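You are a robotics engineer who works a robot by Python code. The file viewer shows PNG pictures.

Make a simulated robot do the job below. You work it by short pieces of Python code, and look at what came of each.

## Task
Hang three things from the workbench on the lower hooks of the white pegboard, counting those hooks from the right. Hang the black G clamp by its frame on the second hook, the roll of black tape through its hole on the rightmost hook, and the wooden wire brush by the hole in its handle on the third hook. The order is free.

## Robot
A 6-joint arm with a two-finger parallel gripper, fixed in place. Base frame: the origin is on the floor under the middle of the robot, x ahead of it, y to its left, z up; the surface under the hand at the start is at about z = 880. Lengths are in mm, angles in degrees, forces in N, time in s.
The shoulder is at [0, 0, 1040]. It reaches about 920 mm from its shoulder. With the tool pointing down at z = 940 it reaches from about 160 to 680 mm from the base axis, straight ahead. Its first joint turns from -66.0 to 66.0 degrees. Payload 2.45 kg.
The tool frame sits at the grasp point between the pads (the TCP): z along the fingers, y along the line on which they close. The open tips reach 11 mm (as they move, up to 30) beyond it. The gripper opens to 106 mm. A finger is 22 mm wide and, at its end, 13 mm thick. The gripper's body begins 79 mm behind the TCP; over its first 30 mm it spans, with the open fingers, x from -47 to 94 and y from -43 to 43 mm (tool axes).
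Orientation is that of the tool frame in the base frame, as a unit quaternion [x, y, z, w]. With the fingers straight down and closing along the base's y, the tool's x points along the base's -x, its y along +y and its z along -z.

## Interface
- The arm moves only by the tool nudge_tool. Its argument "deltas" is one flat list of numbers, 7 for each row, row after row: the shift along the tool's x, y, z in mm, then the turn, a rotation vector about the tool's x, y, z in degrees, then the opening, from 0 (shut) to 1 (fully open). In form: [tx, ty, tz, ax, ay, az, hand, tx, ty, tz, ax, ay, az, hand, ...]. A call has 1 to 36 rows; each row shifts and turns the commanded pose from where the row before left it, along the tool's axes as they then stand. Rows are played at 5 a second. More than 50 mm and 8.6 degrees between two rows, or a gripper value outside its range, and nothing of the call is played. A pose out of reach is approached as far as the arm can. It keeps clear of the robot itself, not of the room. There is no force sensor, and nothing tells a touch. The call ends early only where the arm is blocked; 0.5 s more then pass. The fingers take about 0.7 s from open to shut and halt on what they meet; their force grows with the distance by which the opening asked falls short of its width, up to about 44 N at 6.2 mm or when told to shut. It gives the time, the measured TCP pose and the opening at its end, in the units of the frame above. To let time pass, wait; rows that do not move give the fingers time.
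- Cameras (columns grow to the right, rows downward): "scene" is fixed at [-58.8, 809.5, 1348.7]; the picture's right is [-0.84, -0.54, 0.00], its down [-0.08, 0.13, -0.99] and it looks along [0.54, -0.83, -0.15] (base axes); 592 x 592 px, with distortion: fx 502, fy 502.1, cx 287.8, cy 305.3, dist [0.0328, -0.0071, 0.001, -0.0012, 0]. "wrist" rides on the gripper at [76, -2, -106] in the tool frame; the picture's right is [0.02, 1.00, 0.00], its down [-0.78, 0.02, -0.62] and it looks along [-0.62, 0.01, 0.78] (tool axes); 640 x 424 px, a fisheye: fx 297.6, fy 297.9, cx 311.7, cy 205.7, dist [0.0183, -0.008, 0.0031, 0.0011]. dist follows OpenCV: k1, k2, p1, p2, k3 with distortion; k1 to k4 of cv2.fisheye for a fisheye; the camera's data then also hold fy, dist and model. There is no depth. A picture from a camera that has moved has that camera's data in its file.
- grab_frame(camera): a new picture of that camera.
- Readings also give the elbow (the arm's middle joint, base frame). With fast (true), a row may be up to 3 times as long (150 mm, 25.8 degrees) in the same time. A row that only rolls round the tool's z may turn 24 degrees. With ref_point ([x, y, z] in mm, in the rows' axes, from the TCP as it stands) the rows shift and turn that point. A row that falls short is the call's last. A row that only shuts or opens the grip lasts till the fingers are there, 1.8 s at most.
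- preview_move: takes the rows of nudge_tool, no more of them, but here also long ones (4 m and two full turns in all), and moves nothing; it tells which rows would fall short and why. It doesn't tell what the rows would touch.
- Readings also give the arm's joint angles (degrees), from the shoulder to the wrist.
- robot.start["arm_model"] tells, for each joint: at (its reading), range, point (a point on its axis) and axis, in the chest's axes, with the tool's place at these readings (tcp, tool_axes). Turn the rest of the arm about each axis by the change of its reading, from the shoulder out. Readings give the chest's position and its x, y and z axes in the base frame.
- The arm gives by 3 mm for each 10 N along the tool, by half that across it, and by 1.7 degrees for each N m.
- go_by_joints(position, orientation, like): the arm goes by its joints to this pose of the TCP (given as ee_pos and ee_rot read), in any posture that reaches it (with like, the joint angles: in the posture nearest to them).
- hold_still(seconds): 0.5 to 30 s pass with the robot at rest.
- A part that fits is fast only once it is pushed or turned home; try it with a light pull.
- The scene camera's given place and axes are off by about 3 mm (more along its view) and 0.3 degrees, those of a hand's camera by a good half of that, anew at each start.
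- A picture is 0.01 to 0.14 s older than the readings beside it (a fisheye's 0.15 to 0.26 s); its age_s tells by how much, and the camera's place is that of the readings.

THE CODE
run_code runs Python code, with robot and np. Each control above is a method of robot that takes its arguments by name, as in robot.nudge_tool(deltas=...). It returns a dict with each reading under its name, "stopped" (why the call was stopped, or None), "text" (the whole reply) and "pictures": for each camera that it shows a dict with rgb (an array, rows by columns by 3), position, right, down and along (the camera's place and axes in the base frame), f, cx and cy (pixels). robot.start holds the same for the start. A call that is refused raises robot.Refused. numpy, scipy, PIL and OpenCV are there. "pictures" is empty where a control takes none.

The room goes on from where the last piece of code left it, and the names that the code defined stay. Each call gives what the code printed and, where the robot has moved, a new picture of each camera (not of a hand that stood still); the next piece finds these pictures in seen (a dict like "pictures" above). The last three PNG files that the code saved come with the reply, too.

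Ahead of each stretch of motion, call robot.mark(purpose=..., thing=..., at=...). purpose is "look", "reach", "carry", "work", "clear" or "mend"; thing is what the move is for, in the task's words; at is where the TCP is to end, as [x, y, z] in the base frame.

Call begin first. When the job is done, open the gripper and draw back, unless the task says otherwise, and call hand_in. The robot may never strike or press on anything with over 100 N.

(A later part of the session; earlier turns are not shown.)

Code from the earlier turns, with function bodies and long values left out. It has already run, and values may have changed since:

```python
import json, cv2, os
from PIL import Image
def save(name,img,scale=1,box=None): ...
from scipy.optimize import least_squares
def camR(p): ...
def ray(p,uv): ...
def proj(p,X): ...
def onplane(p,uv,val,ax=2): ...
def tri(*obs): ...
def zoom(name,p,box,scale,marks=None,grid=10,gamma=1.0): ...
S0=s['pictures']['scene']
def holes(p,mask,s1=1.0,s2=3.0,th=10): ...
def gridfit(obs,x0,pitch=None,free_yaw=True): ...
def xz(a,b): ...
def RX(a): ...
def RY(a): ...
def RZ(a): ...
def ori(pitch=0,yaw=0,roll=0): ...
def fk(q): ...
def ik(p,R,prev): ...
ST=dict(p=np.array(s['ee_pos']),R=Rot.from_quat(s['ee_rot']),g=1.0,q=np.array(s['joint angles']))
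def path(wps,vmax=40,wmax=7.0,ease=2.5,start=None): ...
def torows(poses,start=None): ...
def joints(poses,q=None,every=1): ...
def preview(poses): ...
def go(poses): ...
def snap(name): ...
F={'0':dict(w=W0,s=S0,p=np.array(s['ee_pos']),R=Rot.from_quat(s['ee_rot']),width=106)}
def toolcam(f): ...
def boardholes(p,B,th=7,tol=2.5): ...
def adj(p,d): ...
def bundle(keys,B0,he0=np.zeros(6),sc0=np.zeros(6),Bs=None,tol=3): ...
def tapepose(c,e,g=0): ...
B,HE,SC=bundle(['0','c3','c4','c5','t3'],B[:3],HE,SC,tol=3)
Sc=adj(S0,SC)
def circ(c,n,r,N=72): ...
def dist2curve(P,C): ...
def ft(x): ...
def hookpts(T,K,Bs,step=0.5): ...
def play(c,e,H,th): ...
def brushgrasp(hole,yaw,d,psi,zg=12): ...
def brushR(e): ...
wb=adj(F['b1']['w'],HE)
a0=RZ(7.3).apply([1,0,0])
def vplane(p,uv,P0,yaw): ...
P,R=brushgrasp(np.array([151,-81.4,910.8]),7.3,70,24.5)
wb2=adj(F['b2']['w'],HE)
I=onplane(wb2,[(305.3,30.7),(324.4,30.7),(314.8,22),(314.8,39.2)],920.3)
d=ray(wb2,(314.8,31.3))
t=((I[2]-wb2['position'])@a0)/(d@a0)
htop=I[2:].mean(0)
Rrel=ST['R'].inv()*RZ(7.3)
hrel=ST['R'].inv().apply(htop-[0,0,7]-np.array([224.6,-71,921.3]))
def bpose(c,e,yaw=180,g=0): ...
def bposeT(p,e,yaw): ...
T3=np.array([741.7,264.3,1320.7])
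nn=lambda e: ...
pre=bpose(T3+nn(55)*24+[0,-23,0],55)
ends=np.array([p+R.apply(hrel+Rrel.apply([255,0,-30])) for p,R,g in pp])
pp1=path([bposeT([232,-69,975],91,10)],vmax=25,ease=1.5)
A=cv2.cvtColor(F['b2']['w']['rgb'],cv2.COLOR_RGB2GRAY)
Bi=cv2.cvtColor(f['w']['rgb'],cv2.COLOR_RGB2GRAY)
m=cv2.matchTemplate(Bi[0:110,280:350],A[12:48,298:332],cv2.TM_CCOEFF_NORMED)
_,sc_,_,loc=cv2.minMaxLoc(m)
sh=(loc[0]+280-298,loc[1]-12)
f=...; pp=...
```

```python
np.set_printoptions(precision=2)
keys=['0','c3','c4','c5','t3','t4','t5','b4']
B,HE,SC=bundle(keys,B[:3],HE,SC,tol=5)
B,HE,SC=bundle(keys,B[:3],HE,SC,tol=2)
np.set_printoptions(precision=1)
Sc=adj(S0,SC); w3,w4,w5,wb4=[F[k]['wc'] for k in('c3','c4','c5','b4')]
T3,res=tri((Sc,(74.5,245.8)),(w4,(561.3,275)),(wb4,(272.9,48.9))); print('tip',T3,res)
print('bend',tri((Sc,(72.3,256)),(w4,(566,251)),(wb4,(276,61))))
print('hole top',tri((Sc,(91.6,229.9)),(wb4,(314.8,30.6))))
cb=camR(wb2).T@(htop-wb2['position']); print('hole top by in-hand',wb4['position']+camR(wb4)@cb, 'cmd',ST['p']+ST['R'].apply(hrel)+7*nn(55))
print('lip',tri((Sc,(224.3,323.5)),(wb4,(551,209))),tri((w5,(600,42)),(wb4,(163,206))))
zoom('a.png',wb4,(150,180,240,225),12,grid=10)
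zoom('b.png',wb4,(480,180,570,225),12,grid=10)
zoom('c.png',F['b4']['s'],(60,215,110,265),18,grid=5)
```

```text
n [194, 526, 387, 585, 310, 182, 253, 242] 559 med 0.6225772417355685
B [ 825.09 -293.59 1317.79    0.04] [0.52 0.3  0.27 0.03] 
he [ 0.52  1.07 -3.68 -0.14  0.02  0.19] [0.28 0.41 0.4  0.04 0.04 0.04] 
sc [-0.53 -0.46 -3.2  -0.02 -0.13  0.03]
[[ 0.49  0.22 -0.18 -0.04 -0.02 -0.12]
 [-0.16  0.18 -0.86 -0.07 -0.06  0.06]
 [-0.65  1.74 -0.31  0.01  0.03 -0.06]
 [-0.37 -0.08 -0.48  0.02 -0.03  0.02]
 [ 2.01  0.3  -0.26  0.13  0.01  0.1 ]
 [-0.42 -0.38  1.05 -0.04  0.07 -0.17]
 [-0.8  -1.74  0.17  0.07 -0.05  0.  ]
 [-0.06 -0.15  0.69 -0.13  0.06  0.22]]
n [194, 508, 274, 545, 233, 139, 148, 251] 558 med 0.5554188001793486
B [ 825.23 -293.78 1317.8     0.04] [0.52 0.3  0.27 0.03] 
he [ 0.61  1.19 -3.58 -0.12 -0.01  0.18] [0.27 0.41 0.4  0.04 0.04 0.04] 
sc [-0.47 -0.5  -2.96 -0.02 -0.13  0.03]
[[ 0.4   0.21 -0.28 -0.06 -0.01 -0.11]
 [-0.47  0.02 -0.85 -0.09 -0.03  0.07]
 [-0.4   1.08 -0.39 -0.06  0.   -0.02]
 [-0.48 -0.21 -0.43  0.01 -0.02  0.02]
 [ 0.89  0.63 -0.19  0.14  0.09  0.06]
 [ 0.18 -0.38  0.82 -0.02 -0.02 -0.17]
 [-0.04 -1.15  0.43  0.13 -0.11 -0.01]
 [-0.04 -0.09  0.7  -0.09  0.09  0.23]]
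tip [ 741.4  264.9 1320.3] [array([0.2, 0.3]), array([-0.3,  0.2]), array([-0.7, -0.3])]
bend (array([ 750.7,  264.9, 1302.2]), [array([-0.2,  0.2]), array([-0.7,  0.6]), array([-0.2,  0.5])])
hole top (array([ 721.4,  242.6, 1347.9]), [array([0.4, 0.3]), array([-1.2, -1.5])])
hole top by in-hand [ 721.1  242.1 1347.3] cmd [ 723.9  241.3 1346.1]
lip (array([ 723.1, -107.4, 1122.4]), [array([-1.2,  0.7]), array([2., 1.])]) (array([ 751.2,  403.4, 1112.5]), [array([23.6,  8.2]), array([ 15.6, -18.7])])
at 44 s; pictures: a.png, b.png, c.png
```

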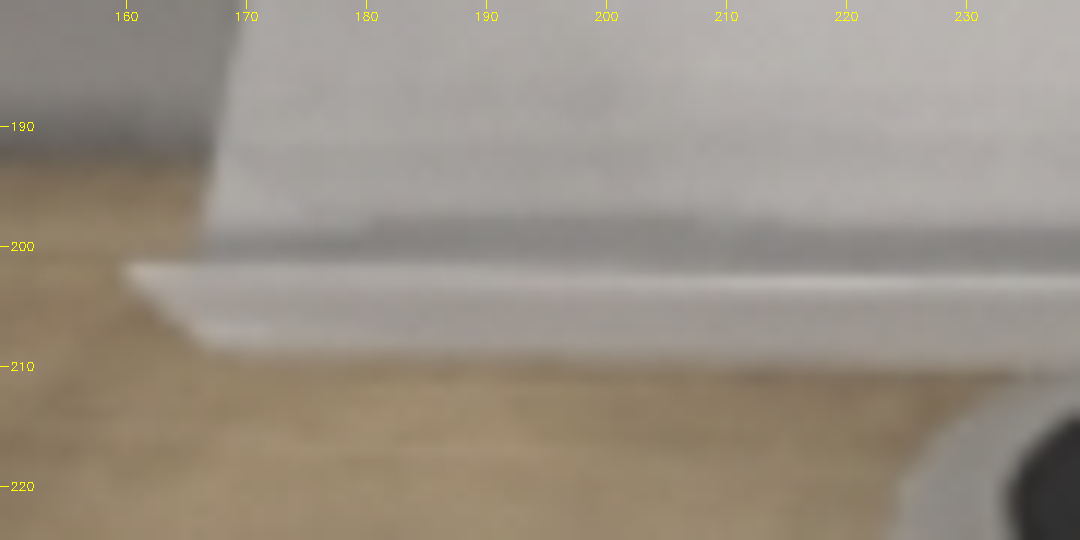

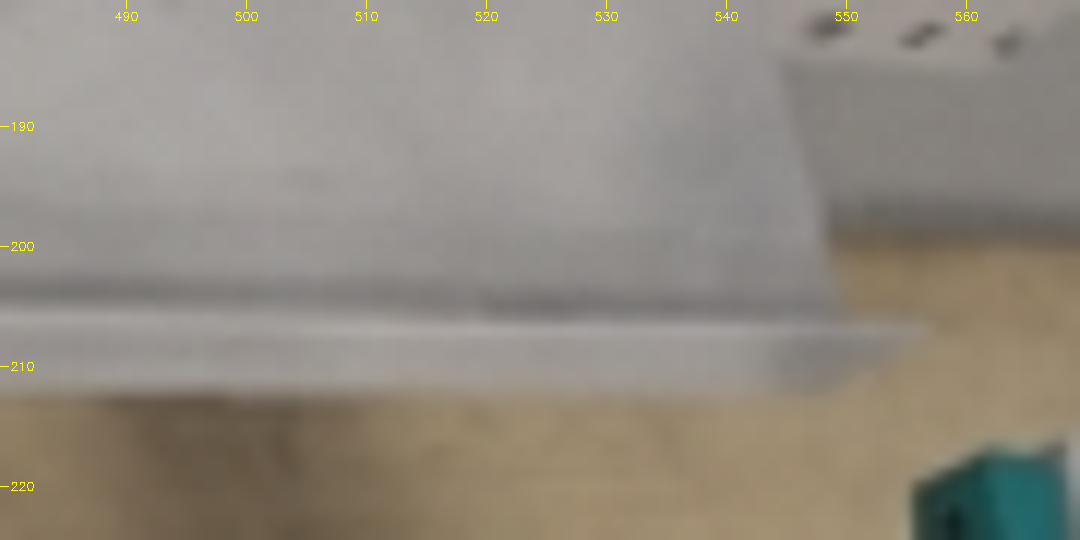

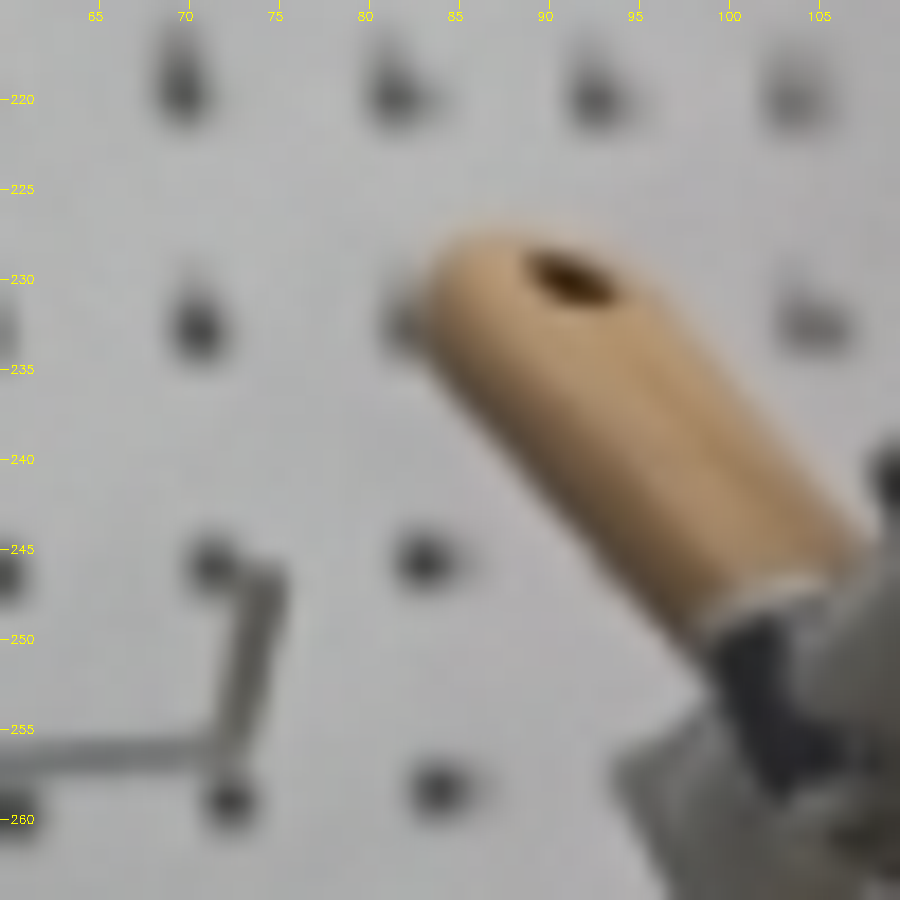

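```python
print('lip',tri((Sc,(224.3,323.5)),(wb4,(557,206.8))), onplane(wb4,[(220,203.3),(420,205.2)],1121), onplane(wb4,[(220,210.5)],1100))
# rectify views onto the hook's plane
def rect(p,y,x0=730,x1=790,z0=1285,z1=1330,s=16):
    xs=x0+(np.arange((x1-x0)*s)+.5)/s; zs=z1-(np.arange((z1-z0)*s)+.5)/s
    X,Z=np.meshgrid(xs,zs); uv=proj(p,np.c_[X.ravel(),np.full(X.size,y),Z.ravel()]).reshape(X.shape+(2,)).astype(np.float32)
    im=cv2.remap(p['rgb'],uv[...,0],uv[...,1],cv2.INTER_CUBIC)
    for x in range(x0,x1,5): cv2.line(im,((x-x0)*s,0),((x-x0)*s,10),(255,255,0)); cv2.putText(im,str(x),((x-x0)*s,22),0,0.4,(255,0,0))
    for z in range(z0,z1,5): cv2.line(im,(0,(z1-z)*s),(10,(z1-z)*s),(255,255,0)); cv2.putText(im,str(z),(12,(z1-z)*s),0,0.4,(255,0,0))
    return im,(lambda x,z:(int((x-x0)*s),int((z1-z)*s)))
im,fp=rect(w4,264.8)
for a,b in (((741.3,1320.2),(750.3,1302.2)),((750.3,1302.2),(819.4,1297.8))): cv2.line(im,fp(*a),fp(*b),(255,0,0),1)
Image.fromarray(im).save('a.png')
im,fp=rect(Sc,264.8)
for a,b in (((741.3,1320.2),(750.3,1302.2)),((750.3,1302.2),(819.4,1297.8))): cv2.line(im,fp(*a),fp(*b),(255,0,0),1)
Image.fromarray(im).save('b.png')
```

```text
lip (array([ 728.4, -118.7, 1122.1]), [array([ 0.1, -0.1]), array([-0.2, -0.1])]) [[ 727.3  343.2 1121. ]
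 [ 728.   112.1 1121. ]] [[ 726.2  348.8 1100. ]]
at 44 s; pictures: a.png, b.png
```

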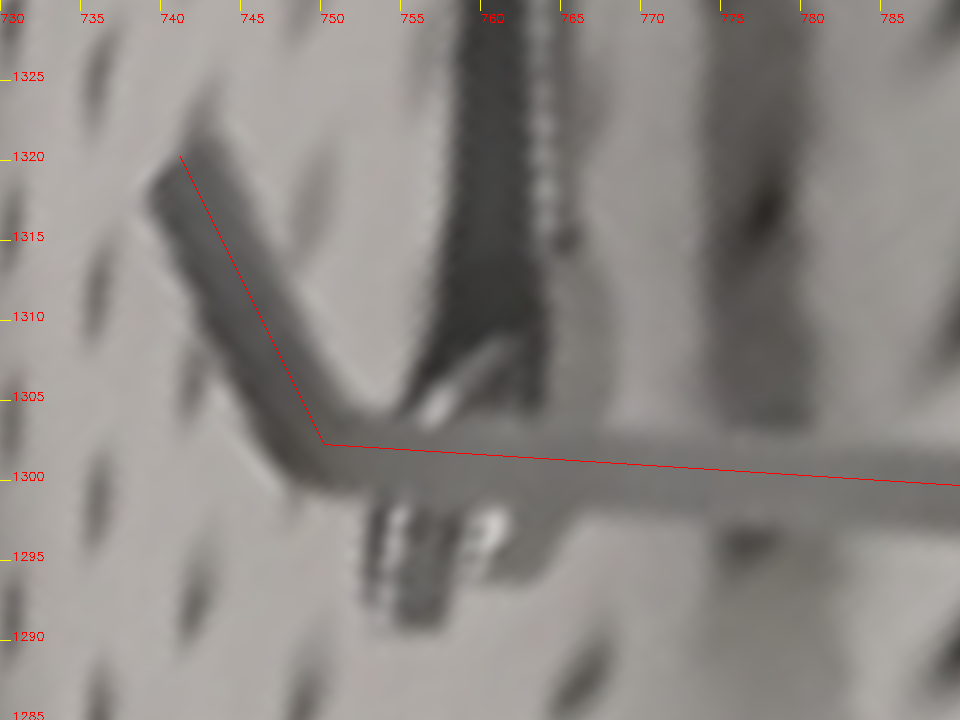

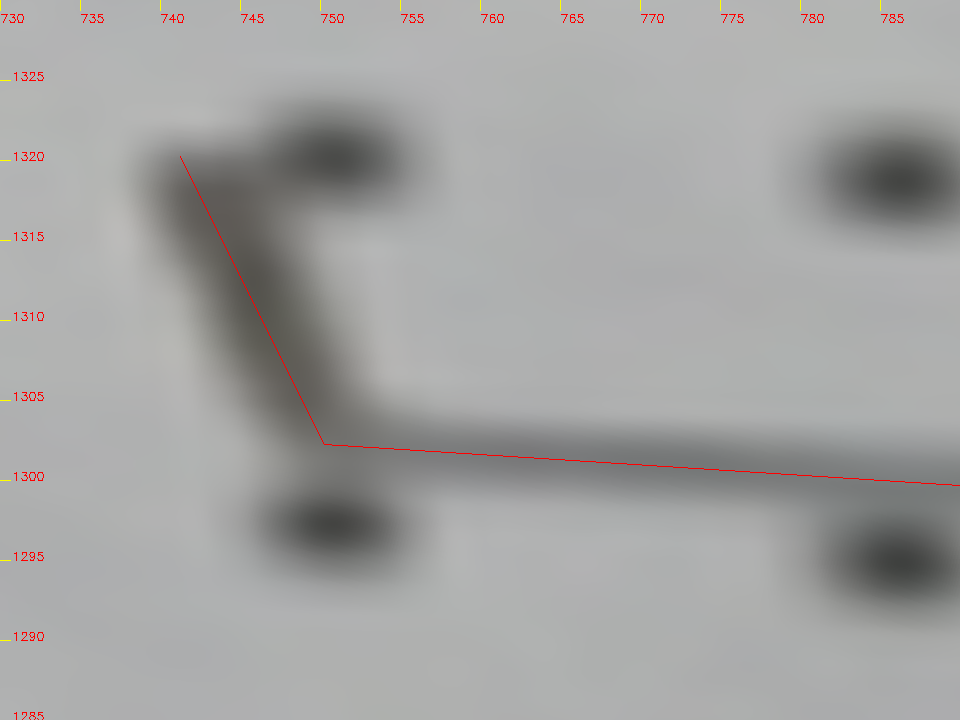

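```python
H3=hookpts([741.2,1320],[750,1301.9],[819.4,1297.7],0.2)
def clear(c,e,th=13,D=8.5,rw=2.25):
    n=np.array([-np.cos(np.radians(e)),np.sin(np.radians(e))]); u=np.array([n[1],-n[0]])
    d=H3-c; s_=np.abs(d@n)-th/2; w_=D/2-np.abs(d@u)
    dist=np.where((s_>0)&(w_>0),np.hypot(s_,w_),np.maximum(s_,w_))
    return dist.min()-rw
K=np.array([750,1301.9])
for e in (58,55,52,48,44,40,36,32,28,24,20,18,16,12):
    n=np.array([-np.cos(np.radians(e)),np.sin(np.radians(e))]); u=np.array([n[1],-n[0]])
    row=[]
    for s_ in (24,20,16,12,9,6,4,2,0,-2,-4,-6,-9,-12):
        best=max((clear(K+n*s_+u*w_,e),w_) for w_ in np.arange(-2,6.1,0.1))
        row.append('%5.1f/%3.1f'%best)
    print(e,' '.join(row))
lip=np.array([727.5,1121.5])
for e in (24,22,20,19,18,17):
    n=np.array([-np.cos(np.radians(e)),np.sin(np.radians(e))]); u=np.array([n[1],-n[0]]); c=K-n*3.5+u*1.8
    print(e,c,'bristle gap',-(lip-c)@n-33.5,'along',-(lip-c)@u)
```

```text
58   1.8/2.0   1.6/1.8   1.4/1.6   1.3/1.3   1.2/1.0   0.6/1.4  -0.4/2.4  -1.5/3.4  -2.4/4.4  -3.3/5.2  -4.1/6.0  -5.3/6.0  -7.0/6.0  -8.7/5.7
55   1.7/3.0   1.4/2.6   1.1/2.3   0.9/1.9   0.9/1.4   0.7/1.2  -0.2/2.2  -1.2/3.1  -2.1/4.1  -2.9/4.9  -3.7/5.7  -4.6/6.0  -6.3/6.0  -8.0/5.9
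52   1.7/3.9   1.3/3.5   0.9/3.1   0.5/2.6   0.5/1.9   0.6/1.4   0.0/2.0  -0.9/2.9  -1.8/3.8  -2.6/4.6  -3.3/5.3  -4.0/6.0  -5.6/6.0  -7.2/6.0
48   1.6/5.2   1.1/4.7   0.5/4.1  -0.0/3.5   0.0/2.6   0.1/1.8   0.2/1.7  -0.6/2.5  -1.4/3.4  -2.2/4.2  -2.9/4.8  -3.3/5.9  -4.7/6.0  -6.2/6.0
44   1.1/6.0   0.9/5.8   0.2/5.1  -0.5/4.4  -0.5/3.3  -0.4/2.3  -0.0/2.0  -0.3/2.2  -1.0/3.0  -1.7/3.7  -2.4/4.4  -2.9/5.2  -3.9/6.0  -5.2/6.0
40  -0.2/6.0  -0.2/6.0  -0.2/6.0  -1.0/5.3  -1.0/4.0  -0.9/2.9  -0.5/2.4  -0.0/2.0  -0.6/2.6  -1.3/3.3  -2.0/3.9  -2.5/4.5  -2.9/6.0  -4.2/6.0
36  -1.5/6.0  -1.5/6.0  -1.5/6.0  -1.5/6.0  -1.6/4.8  -1.4/3.4  -0.9/2.9  -0.4/2.4  -0.3/2.3  -0.9/2.8  -1.4/3.4  -2.0/4.0  -2.2/5.7  -3.1/6.0
32  -1.8/-1.8  -2.7/6.0  -2.7/6.0  -2.7/6.0  -2.1/5.6  -2.0/3.9  -1.4/3.4  -0.8/2.8  -0.2/2.2  -0.5/2.4  -1.0/2.9  -1.5/3.5  -1.6/4.9  -2.1/6.0
28  -1.0/1.7  -3.9/6.0  -3.9/6.0  -3.9/6.0  -2.8/6.0  -2.5/4.4  -1.9/3.9  -1.2/3.2  -0.6/2.6  -0.1/2.0  -0.5/2.5  -0.9/2.9  -1.1/4.1  -1.1/5.5
24  -0.2/5.5  -4.2/5.5  -5.0/6.0  -5.0/6.0  -3.7/5.9  -2.9/5.1  -2.3/4.3  -1.7/3.7  -1.0/2.9  -0.2/2.2  -0.1/2.0  -0.4/2.4  -0.6/3.4  -0.6/4.5
20   0.8/2.3  -3.2/2.3  -6.0/6.0  -6.0/6.0  -4.6/6.0  -3.2/5.8  -2.8/4.8  -2.1/4.1  -1.3/3.3  -0.5/2.5   0.3/1.7   0.1/1.9  -0.1/2.7  -0.1/3.6
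18   1.3/-0.1  -2.7/-0.1  -6.5/6.0  -6.5/6.0  -5.1/6.0  -3.6/6.0  -3.0/5.0  -2.3/4.3  -1.6/3.5  -0.7/2.7   0.1/1.8   0.3/1.7   0.2/2.3   0.2/3.1
16   1.8/-0.9  -2.2/-0.9  -6.2/-0.9  -7.0/6.0  -5.5/6.0  -3.9/6.0  -3.2/5.2  -2.6/4.5  -1.8/3.7  -0.9/2.8   0.0/1.9   0.6/1.4   0.5/2.0   0.5/2.7
12   2.9/-0.2  -1.1/-0.2  -5.1/-0.2  -7.9/6.0  -6.4/6.0  -4.8/6.0  -3.8/5.7  -3.0/5.0  -2.2/4.2  -1.2/3.2  -0.3/2.2   0.7/1.2   0.9/1.4   1.0/1.8
24 [ 753.9 1302.1] bristle gap 15.820517613915797 along 175.75517502793082
22 [ 753.9 1302.3] bristle gap 9.717392724477818 along 177.49261571570656
20 [ 753.9 1302.4] bristle gap 3.557349888267737 along 179.01600201460548
19 [ 753.9 1302.5] bristle gap 0.45832711308642615 along 179.6968345134028
18 [ 753.9 1302.5] bristle gap -2.6521058314003625 along 180.323477913082
17 [ 753.9 1302.6] bristle gap -5.773001477186593 along 180.8957413319933
at 44 s; pictures: none, as the robot has not moved
```

```python
OFF=np.array([-2.7,0.9,1.4])   # seen minus commanded, for the hole
YH=264.6
def hp(e,s_,w_,dy=0,g=0):
    n=nn(e); u=np.array([n[2],0,-n[0]])
    c=np.array([750,YH+dy,1301.9])+n*s_+u*w_
    return bpose(c-OFF+0.5*n*(-1),e,180,g)
pp=path([hp(55,39,3.2,-6),hp(55,34,3.2,0),hp(55,28.5,3.2,0)],vmax=8,ease=1.5); print(len(pp))
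go(pp); f=snap('b5')
def campose(f,prior=1.0):
    p=adj(f['w'],HE)
    d=np.zeros(6)
    for tol in (5,2):
        h,ij=boardholes(adj(p,d),B[:3],tol=tol); G=B[:3]+RZ(B[3]).apply(np.c_[np.zeros(len(ij)),ij*25.4])
        def fun(x):
            e=(proj(adj(p,x),G)-h).ravel()/0.5
            return np.r_[np.sign(e)*np.sqrt(2*np.log1p(e*e/2)*1.5),x/np.array([1,1,1,.2,.2,.2])/prior]
        d=least_squares(fun,d).x
    f['wc']=adj(p,d); return f['wc']
def holestate(f,e):
    w=campose(f); top=w['position']+camR(w)@cb; n=nn(e); u=np.array([n[2],0,-n[0]]); c=top-6.5*n; d=c-[750,YH,1301.9]
    print('hole centre',c,'s %.2f w %.2f dy %.2f'%(d@n,d@u,d[1]),'off',c-(ST['p']+ST['R'].apply(hrel)+0.5*n)); return w
holestate(F['b4'],55) ; w=holestate(f,55)
tipc=circ(np.array([741.3,YH,1320.2]),nn(64),2.25,16)
zoom('a.png',f['w'],(285,0,345,55),18,grid=5,marks=proj(w,tipc))
zoom('b.png',f['s'],(55,220,105,270),18,grid=5)
```

```text
6
t 45.7 pos [673.5, 263.1, 1290.6] err [-2.  -1.   0.2] [-0.1  0.2  0.1] w 20.3 q [-28.9, 36.0, 0.0, 66.7, -39.2, 41.1, -132.8] stopped None
hole centre [ 725.  242. 1342.] s 47.18 w 2.55 dy -22.62 off [-13.9 -21.7  16.3]
hole centre [ 736.4  265.6 1326.6] s 28.01 w 3.04 dy 1.03 off [-2.5  1.9  0.9]
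at 46 s; pictures: scene, wrist, a.png, b.png
```

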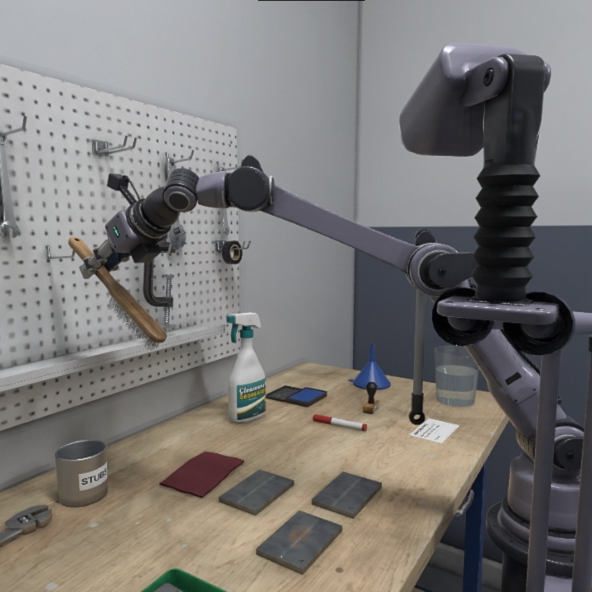

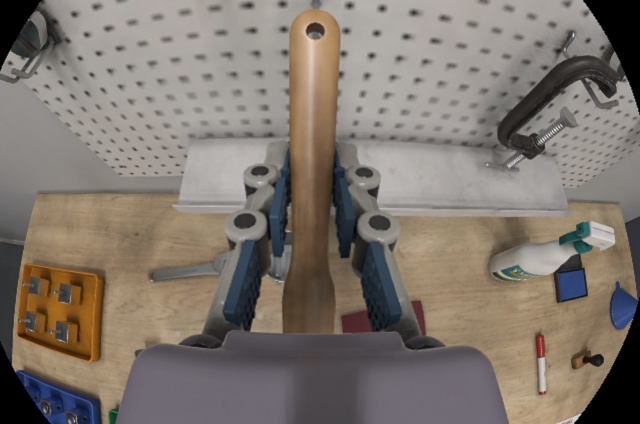

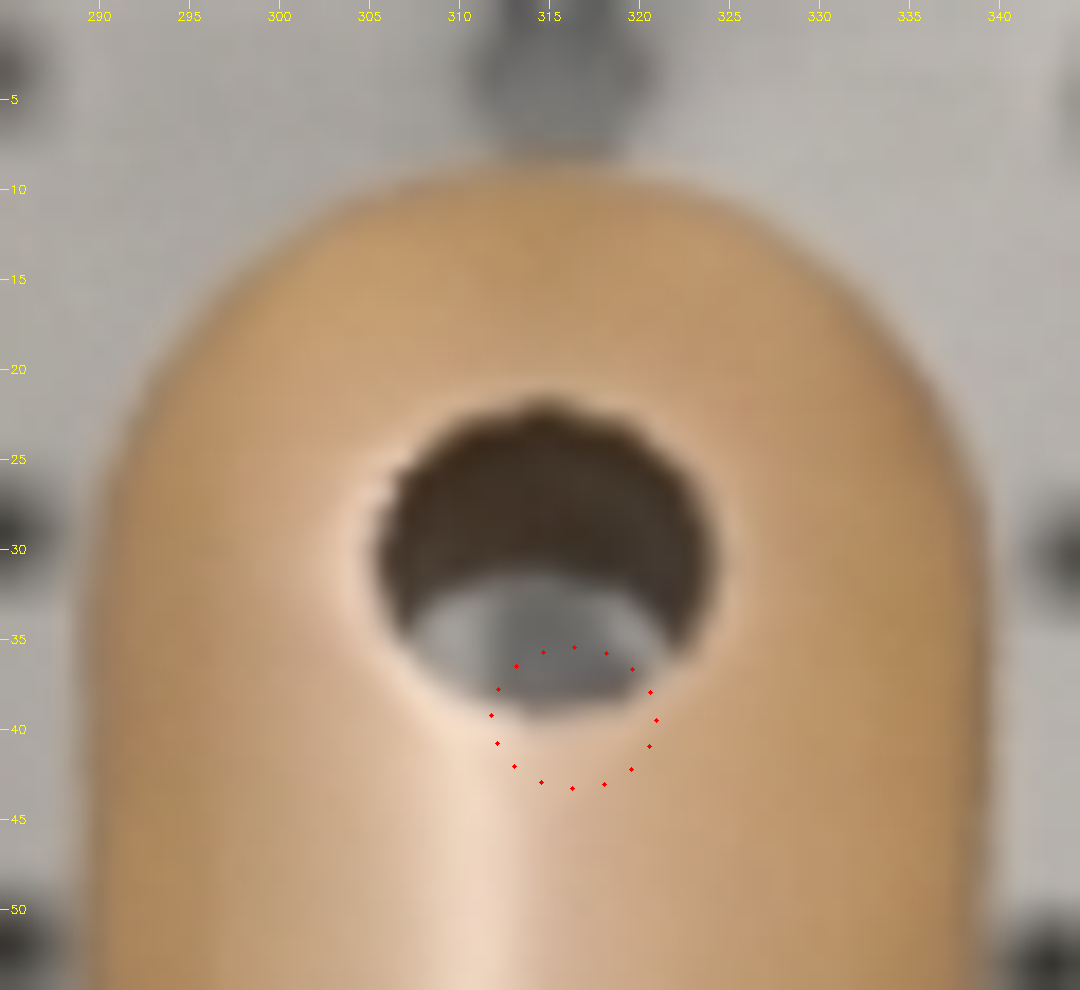

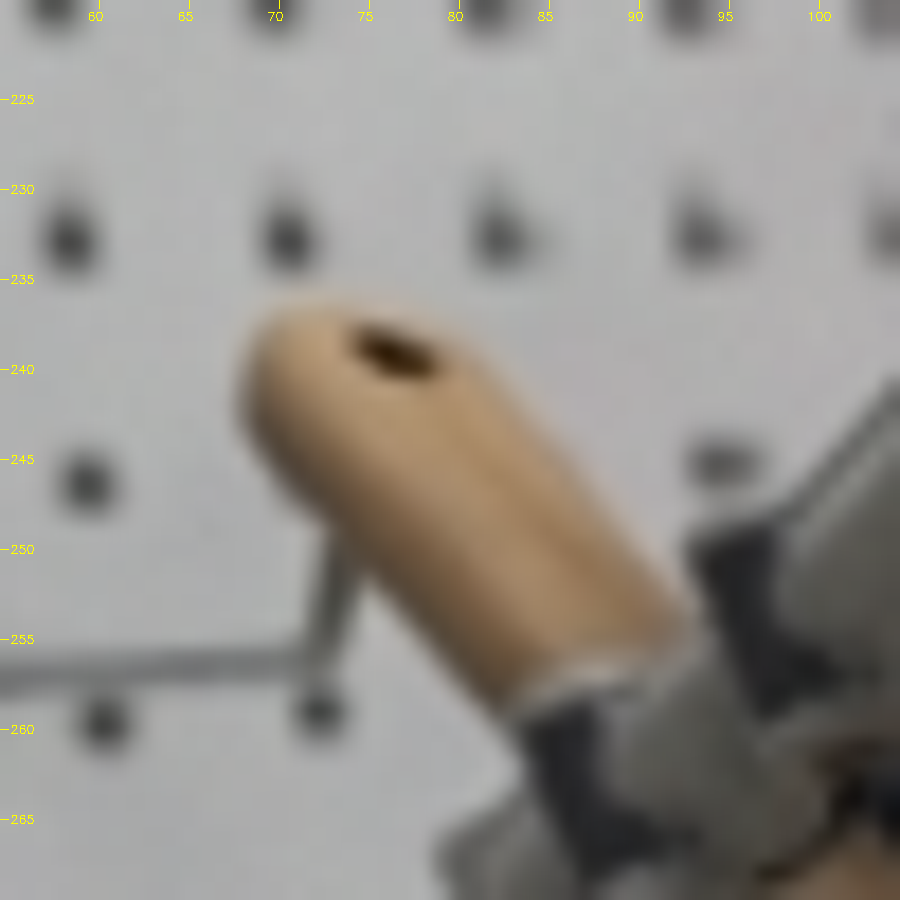

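```python
OFF=np.array([-2.5,1.6,1.0])
pp=path([hp(55,24,3.0),hp(55,16,2.3),hp(54,8,1.4)],vmax=4.5,ease=1.5); print(len(pp))
go(pp); f=snap('b6')
w=holestate(f,54)
zoom('a.png',f['w'],(285,0,345,55),18,grid=5,marks=proj(w,tipc))
zoom('b.png',f['s'],(55,230,105,280),18,grid=5)
```

```text
7
t 47.3 pos [686.1, 264.7, 1272.4] err [0.  1.3 0.6] [-0.3  0.1 -0. ] w 20.3 q [-28.4, 35.7, 0.0, 71.7, -40.1, 40.2, -132.5] stopped None
hole centre [ 747.1  263.3 1309.1] s 7.54 w 1.83 dy -1.33 off [-1.9  0.3  0.9]
at 47 s; pictures: scene, wrist, a.png, b.png
```

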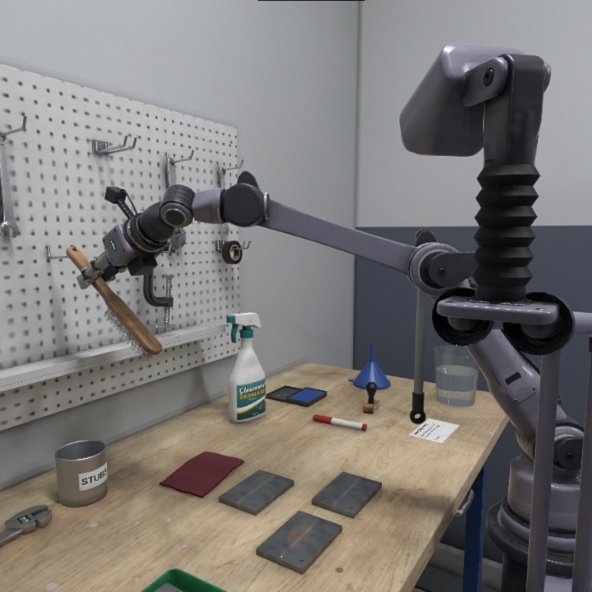

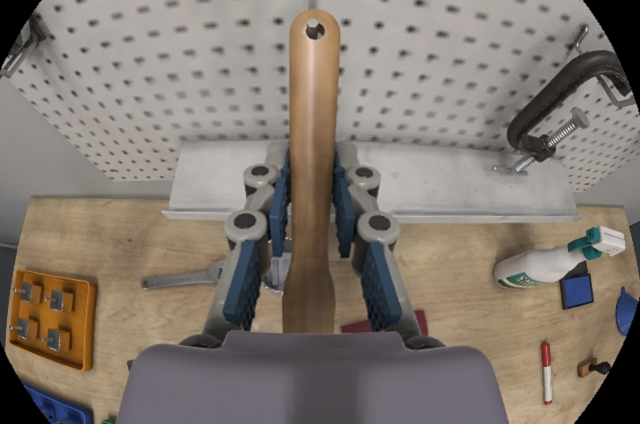

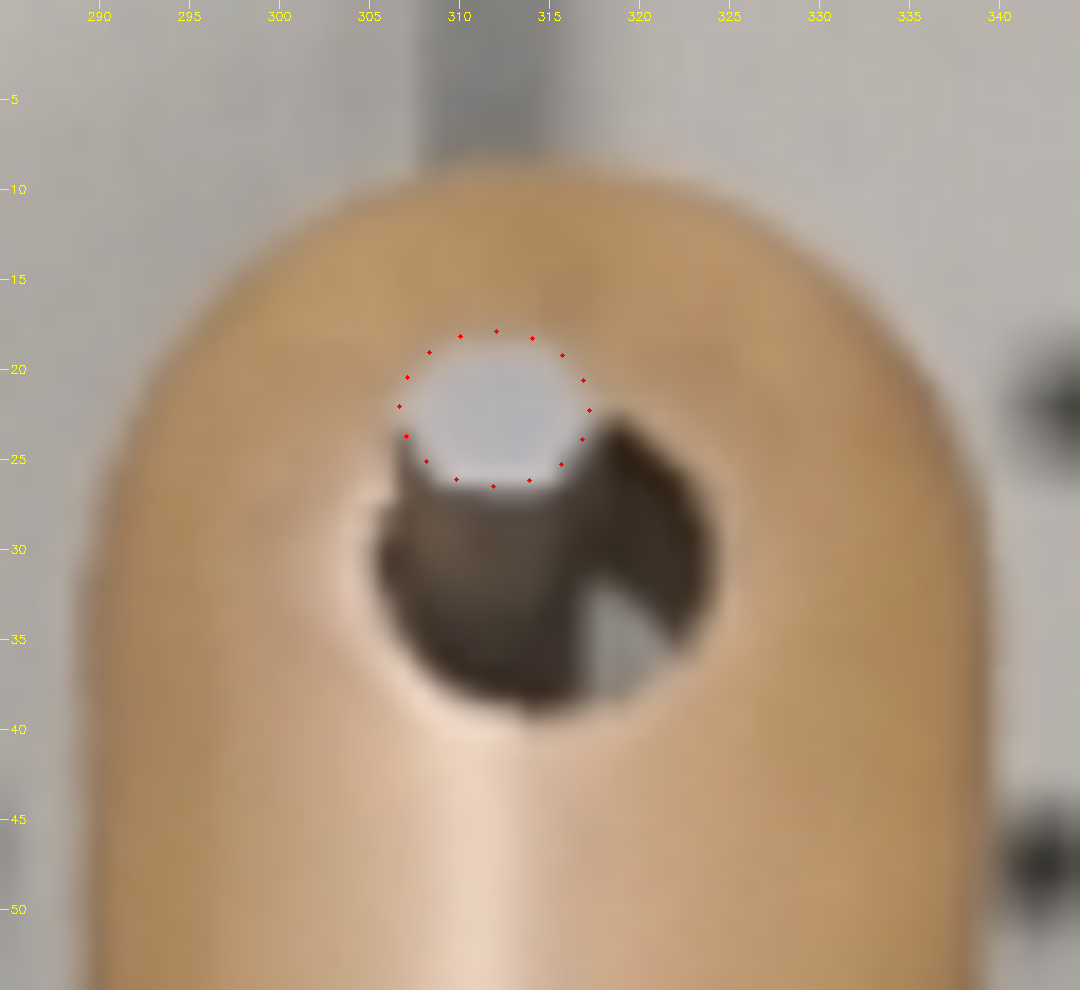

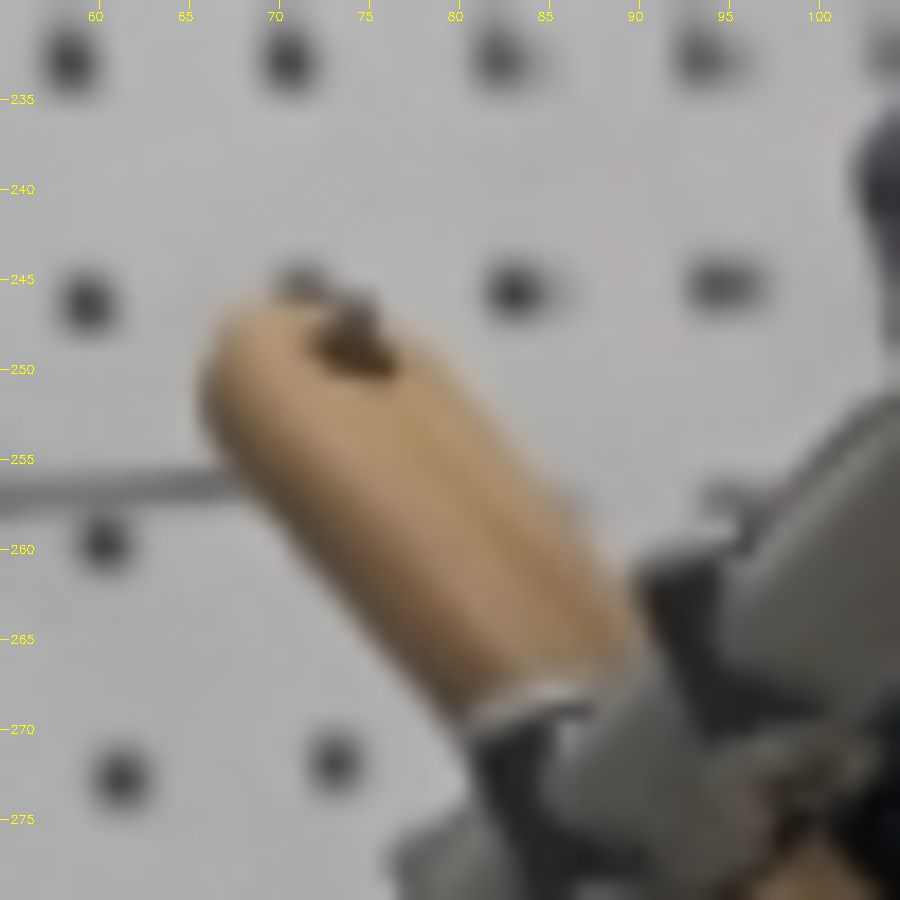

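```python
OFF=np.array([-2.1,0.8,0.9])
pp=path([hp(51,5.3,1.6),hp(47,3.8,1.75),hp(43,2.7,1.95),hp(39,1.7,2.0),hp(35,0.5,2.1),hp(32,-0.5,2.1)],vmax=6,wmax=3,ease=1.5); print(len(pp))
go(pp); f=snap('b7')
w=holestate(f,32)
zoom('a.png',f['w'],(285,0,345,55),18,grid=5,marks=proj(w,tipc))
zoom('b.png',f['s'],(55,230,105,280),18,grid=5,marks=proj(Sc,circ(w['position']+camR(w)@cb,nn(32),4.25,12)))
```

```text
9
t 49.4 pos [706.9, 265.2, 1244.4] err [-2.1  1.  -0.8] [ 0.2  0.  -0. ] w 20.3 q [-28.7, 31.9, 0.0, 95.8, -74.5, 29.7, -103.5] stopped None
hole centre [ 751.4  264.2 1303.9] s -0.12 w 2.43 dy -0.42 off [-2.3  0.4  1.4]
at 49 s; pictures: scene, wrist, a.png, b.png
```

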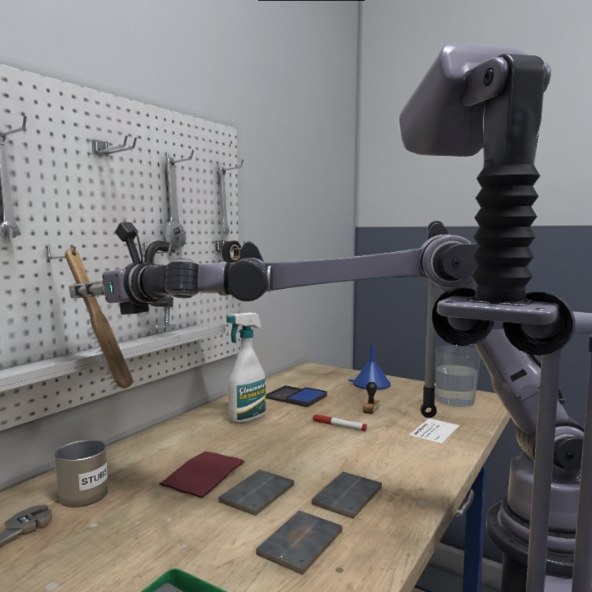

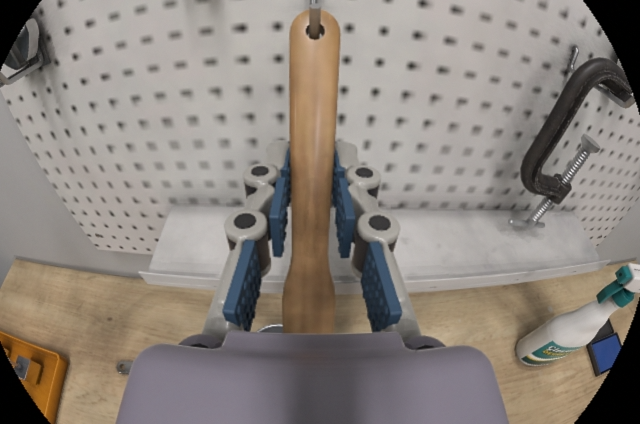

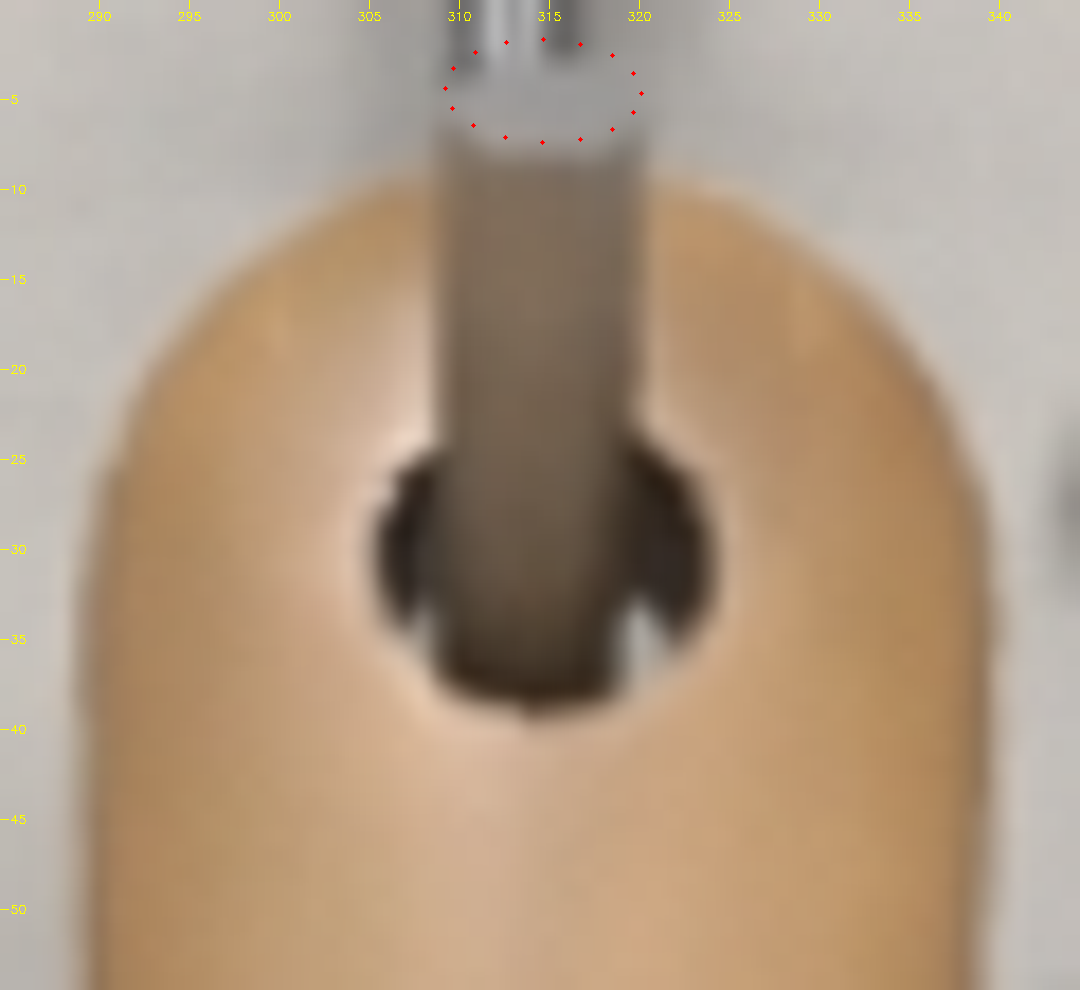

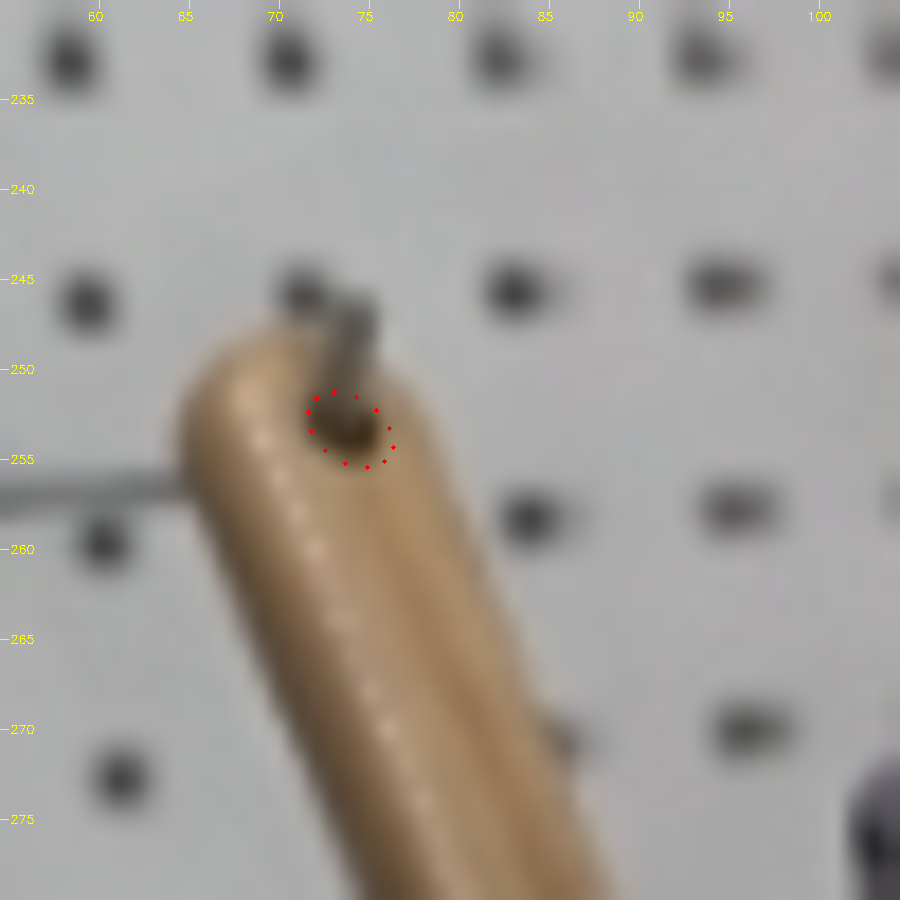

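```python
OFF=np.array([-2.3,0.6,1.2])
pp=path([hp(28,-2,2.0),hp(24,-3.4,2.0),hp(21,-4.8,1.8),hp(20,-6.2,1.85)],vmax=6,wmax=3,ease=1.5); print(len(pp))
go(pp); f=snap('b8')
w=holestate(f,20)
zoom('a.png',f['w'],(285,0,345,55),18,grid=5,marks=proj(w,tipc))
zoom('b.png',f['s'],(30,230,170,410),6,grid=10,marks=proj(Sc,[[727.5,264.6,1121.5]]))
```

```text
6
t 50.8 pos [725.3, 266.1, 1235.9] err [-1.7  1.7  0.9] [-0.1  0.  -0.1] w 20.3 q [-28.0, 36.8, 0.0, 104.5, -99.5, 28.5, -81.7] stopped None
hole centre [ 754.3  265.1 1302.2] s -3.95 w 1.71 dy 0.52 off [-4.5  1.1  1.8]
at 51 s; pictures: scene, wrist, a.png, b.png
```

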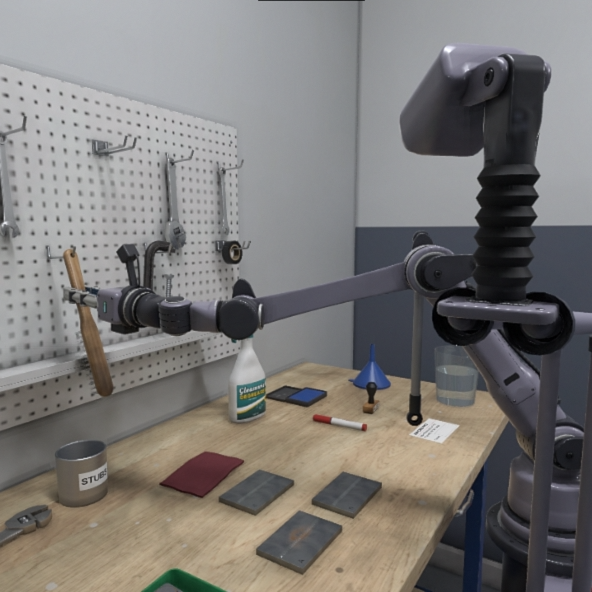

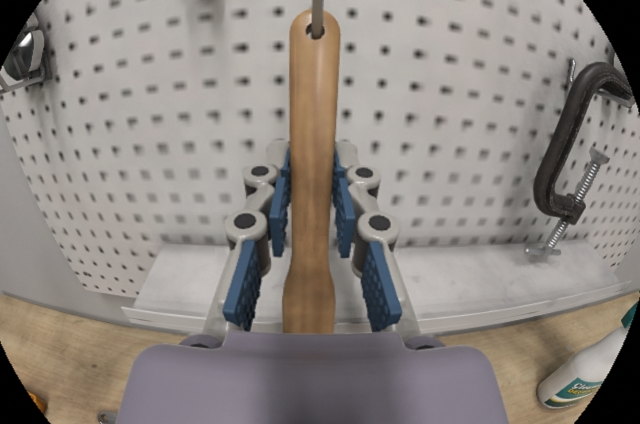

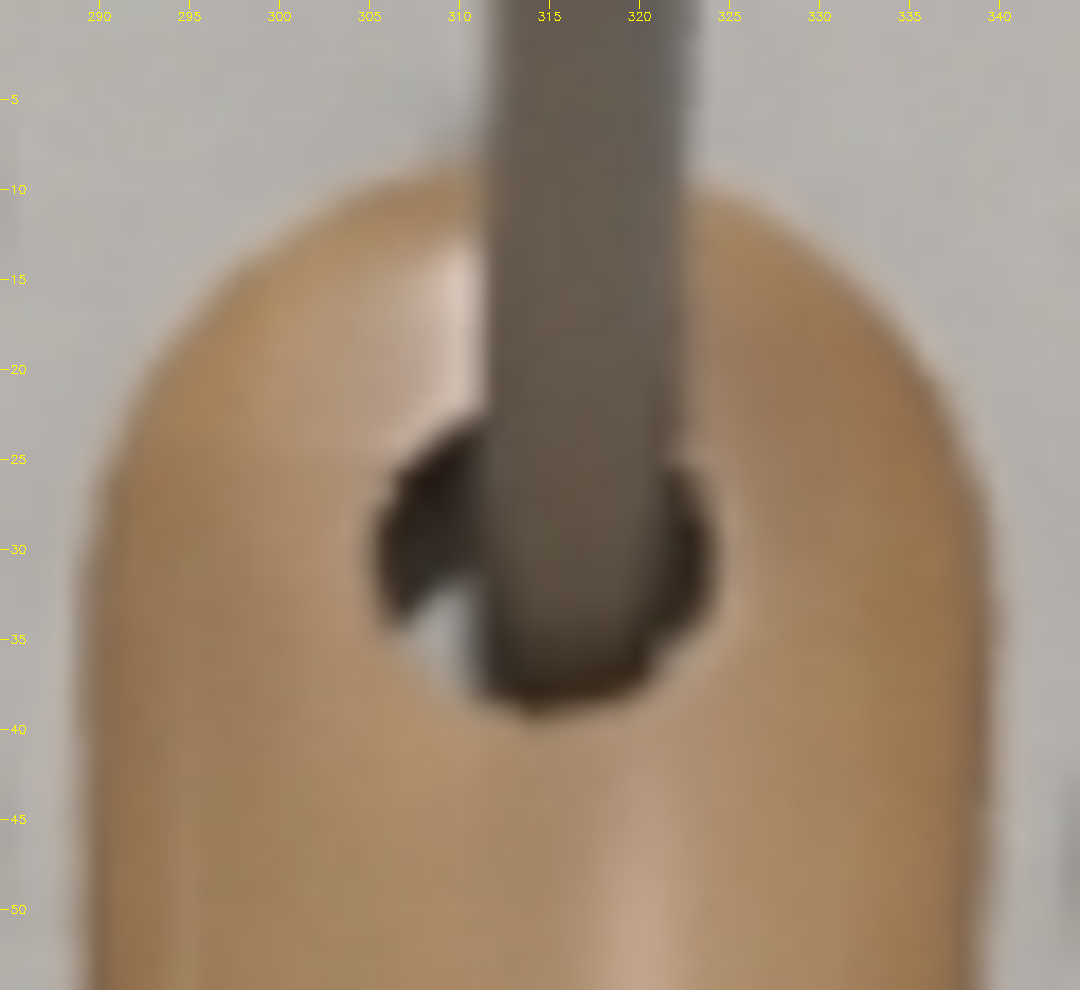

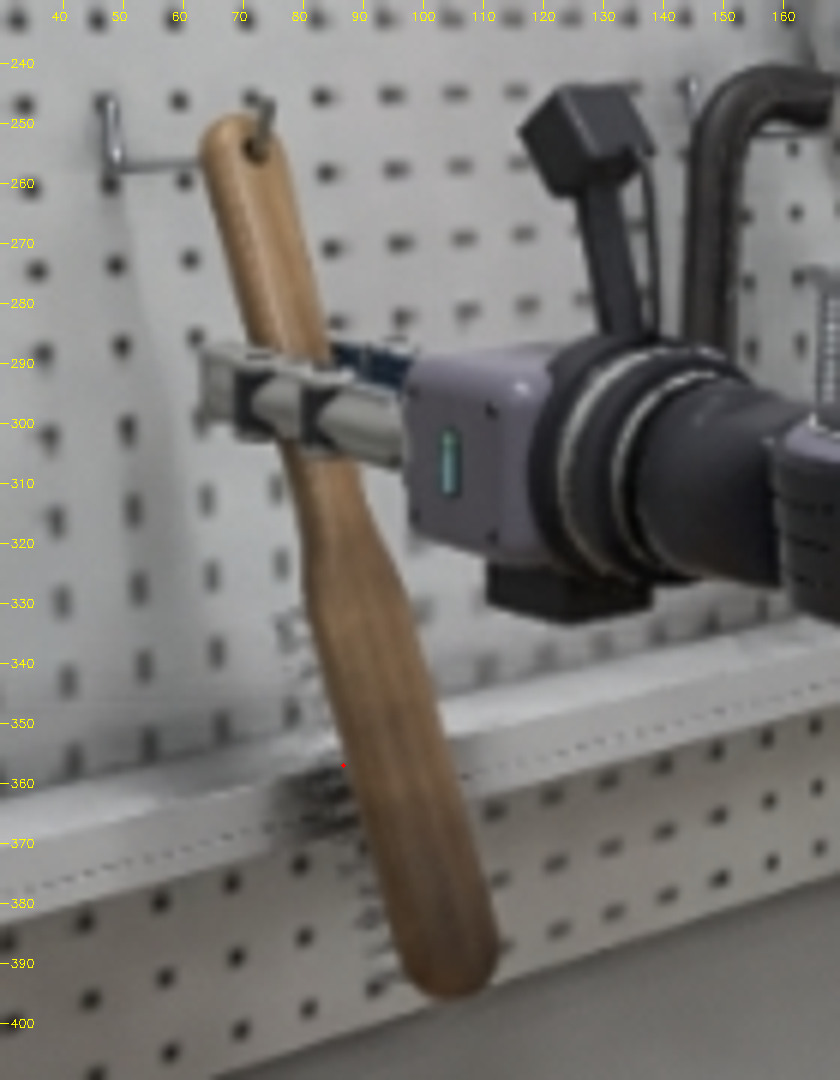

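```python
OFF=np.array([-3.5,1.0,1.7])
pp=path([hp(20.2,-8.3,2.2)],vmax=2.5,wmax=3,ease=0.5); print(len(pp), pp[-1][0]-ST['p'])
go(pp); f=snap('b9')
w=holestate(f,20.2)
zoom('a.png',f['w'],(285,0,345,55),12,grid=5)
zoom('b.png',f['s'],(30,230,170,410),6,grid=10)
```

```text
2 [ 3.1 -0.4 -0.8]
t 51.4 pos [726.8, 266.0, 1236.2] err [-3.3  2.   2. ] [-0.1 -0.1 -0.1] w 20.3 q [-28.0, 37.0, 0.0, 104.2, -99.3, 28.4, -81.8] stopped None
hole centre [ 755.6  265.3 1302.1] s -5.23 w 2.12 dy 0.68 off [-6.4  1.7  2.7]
at 51 s; pictures: scene, wrist, a.png, b.png
```

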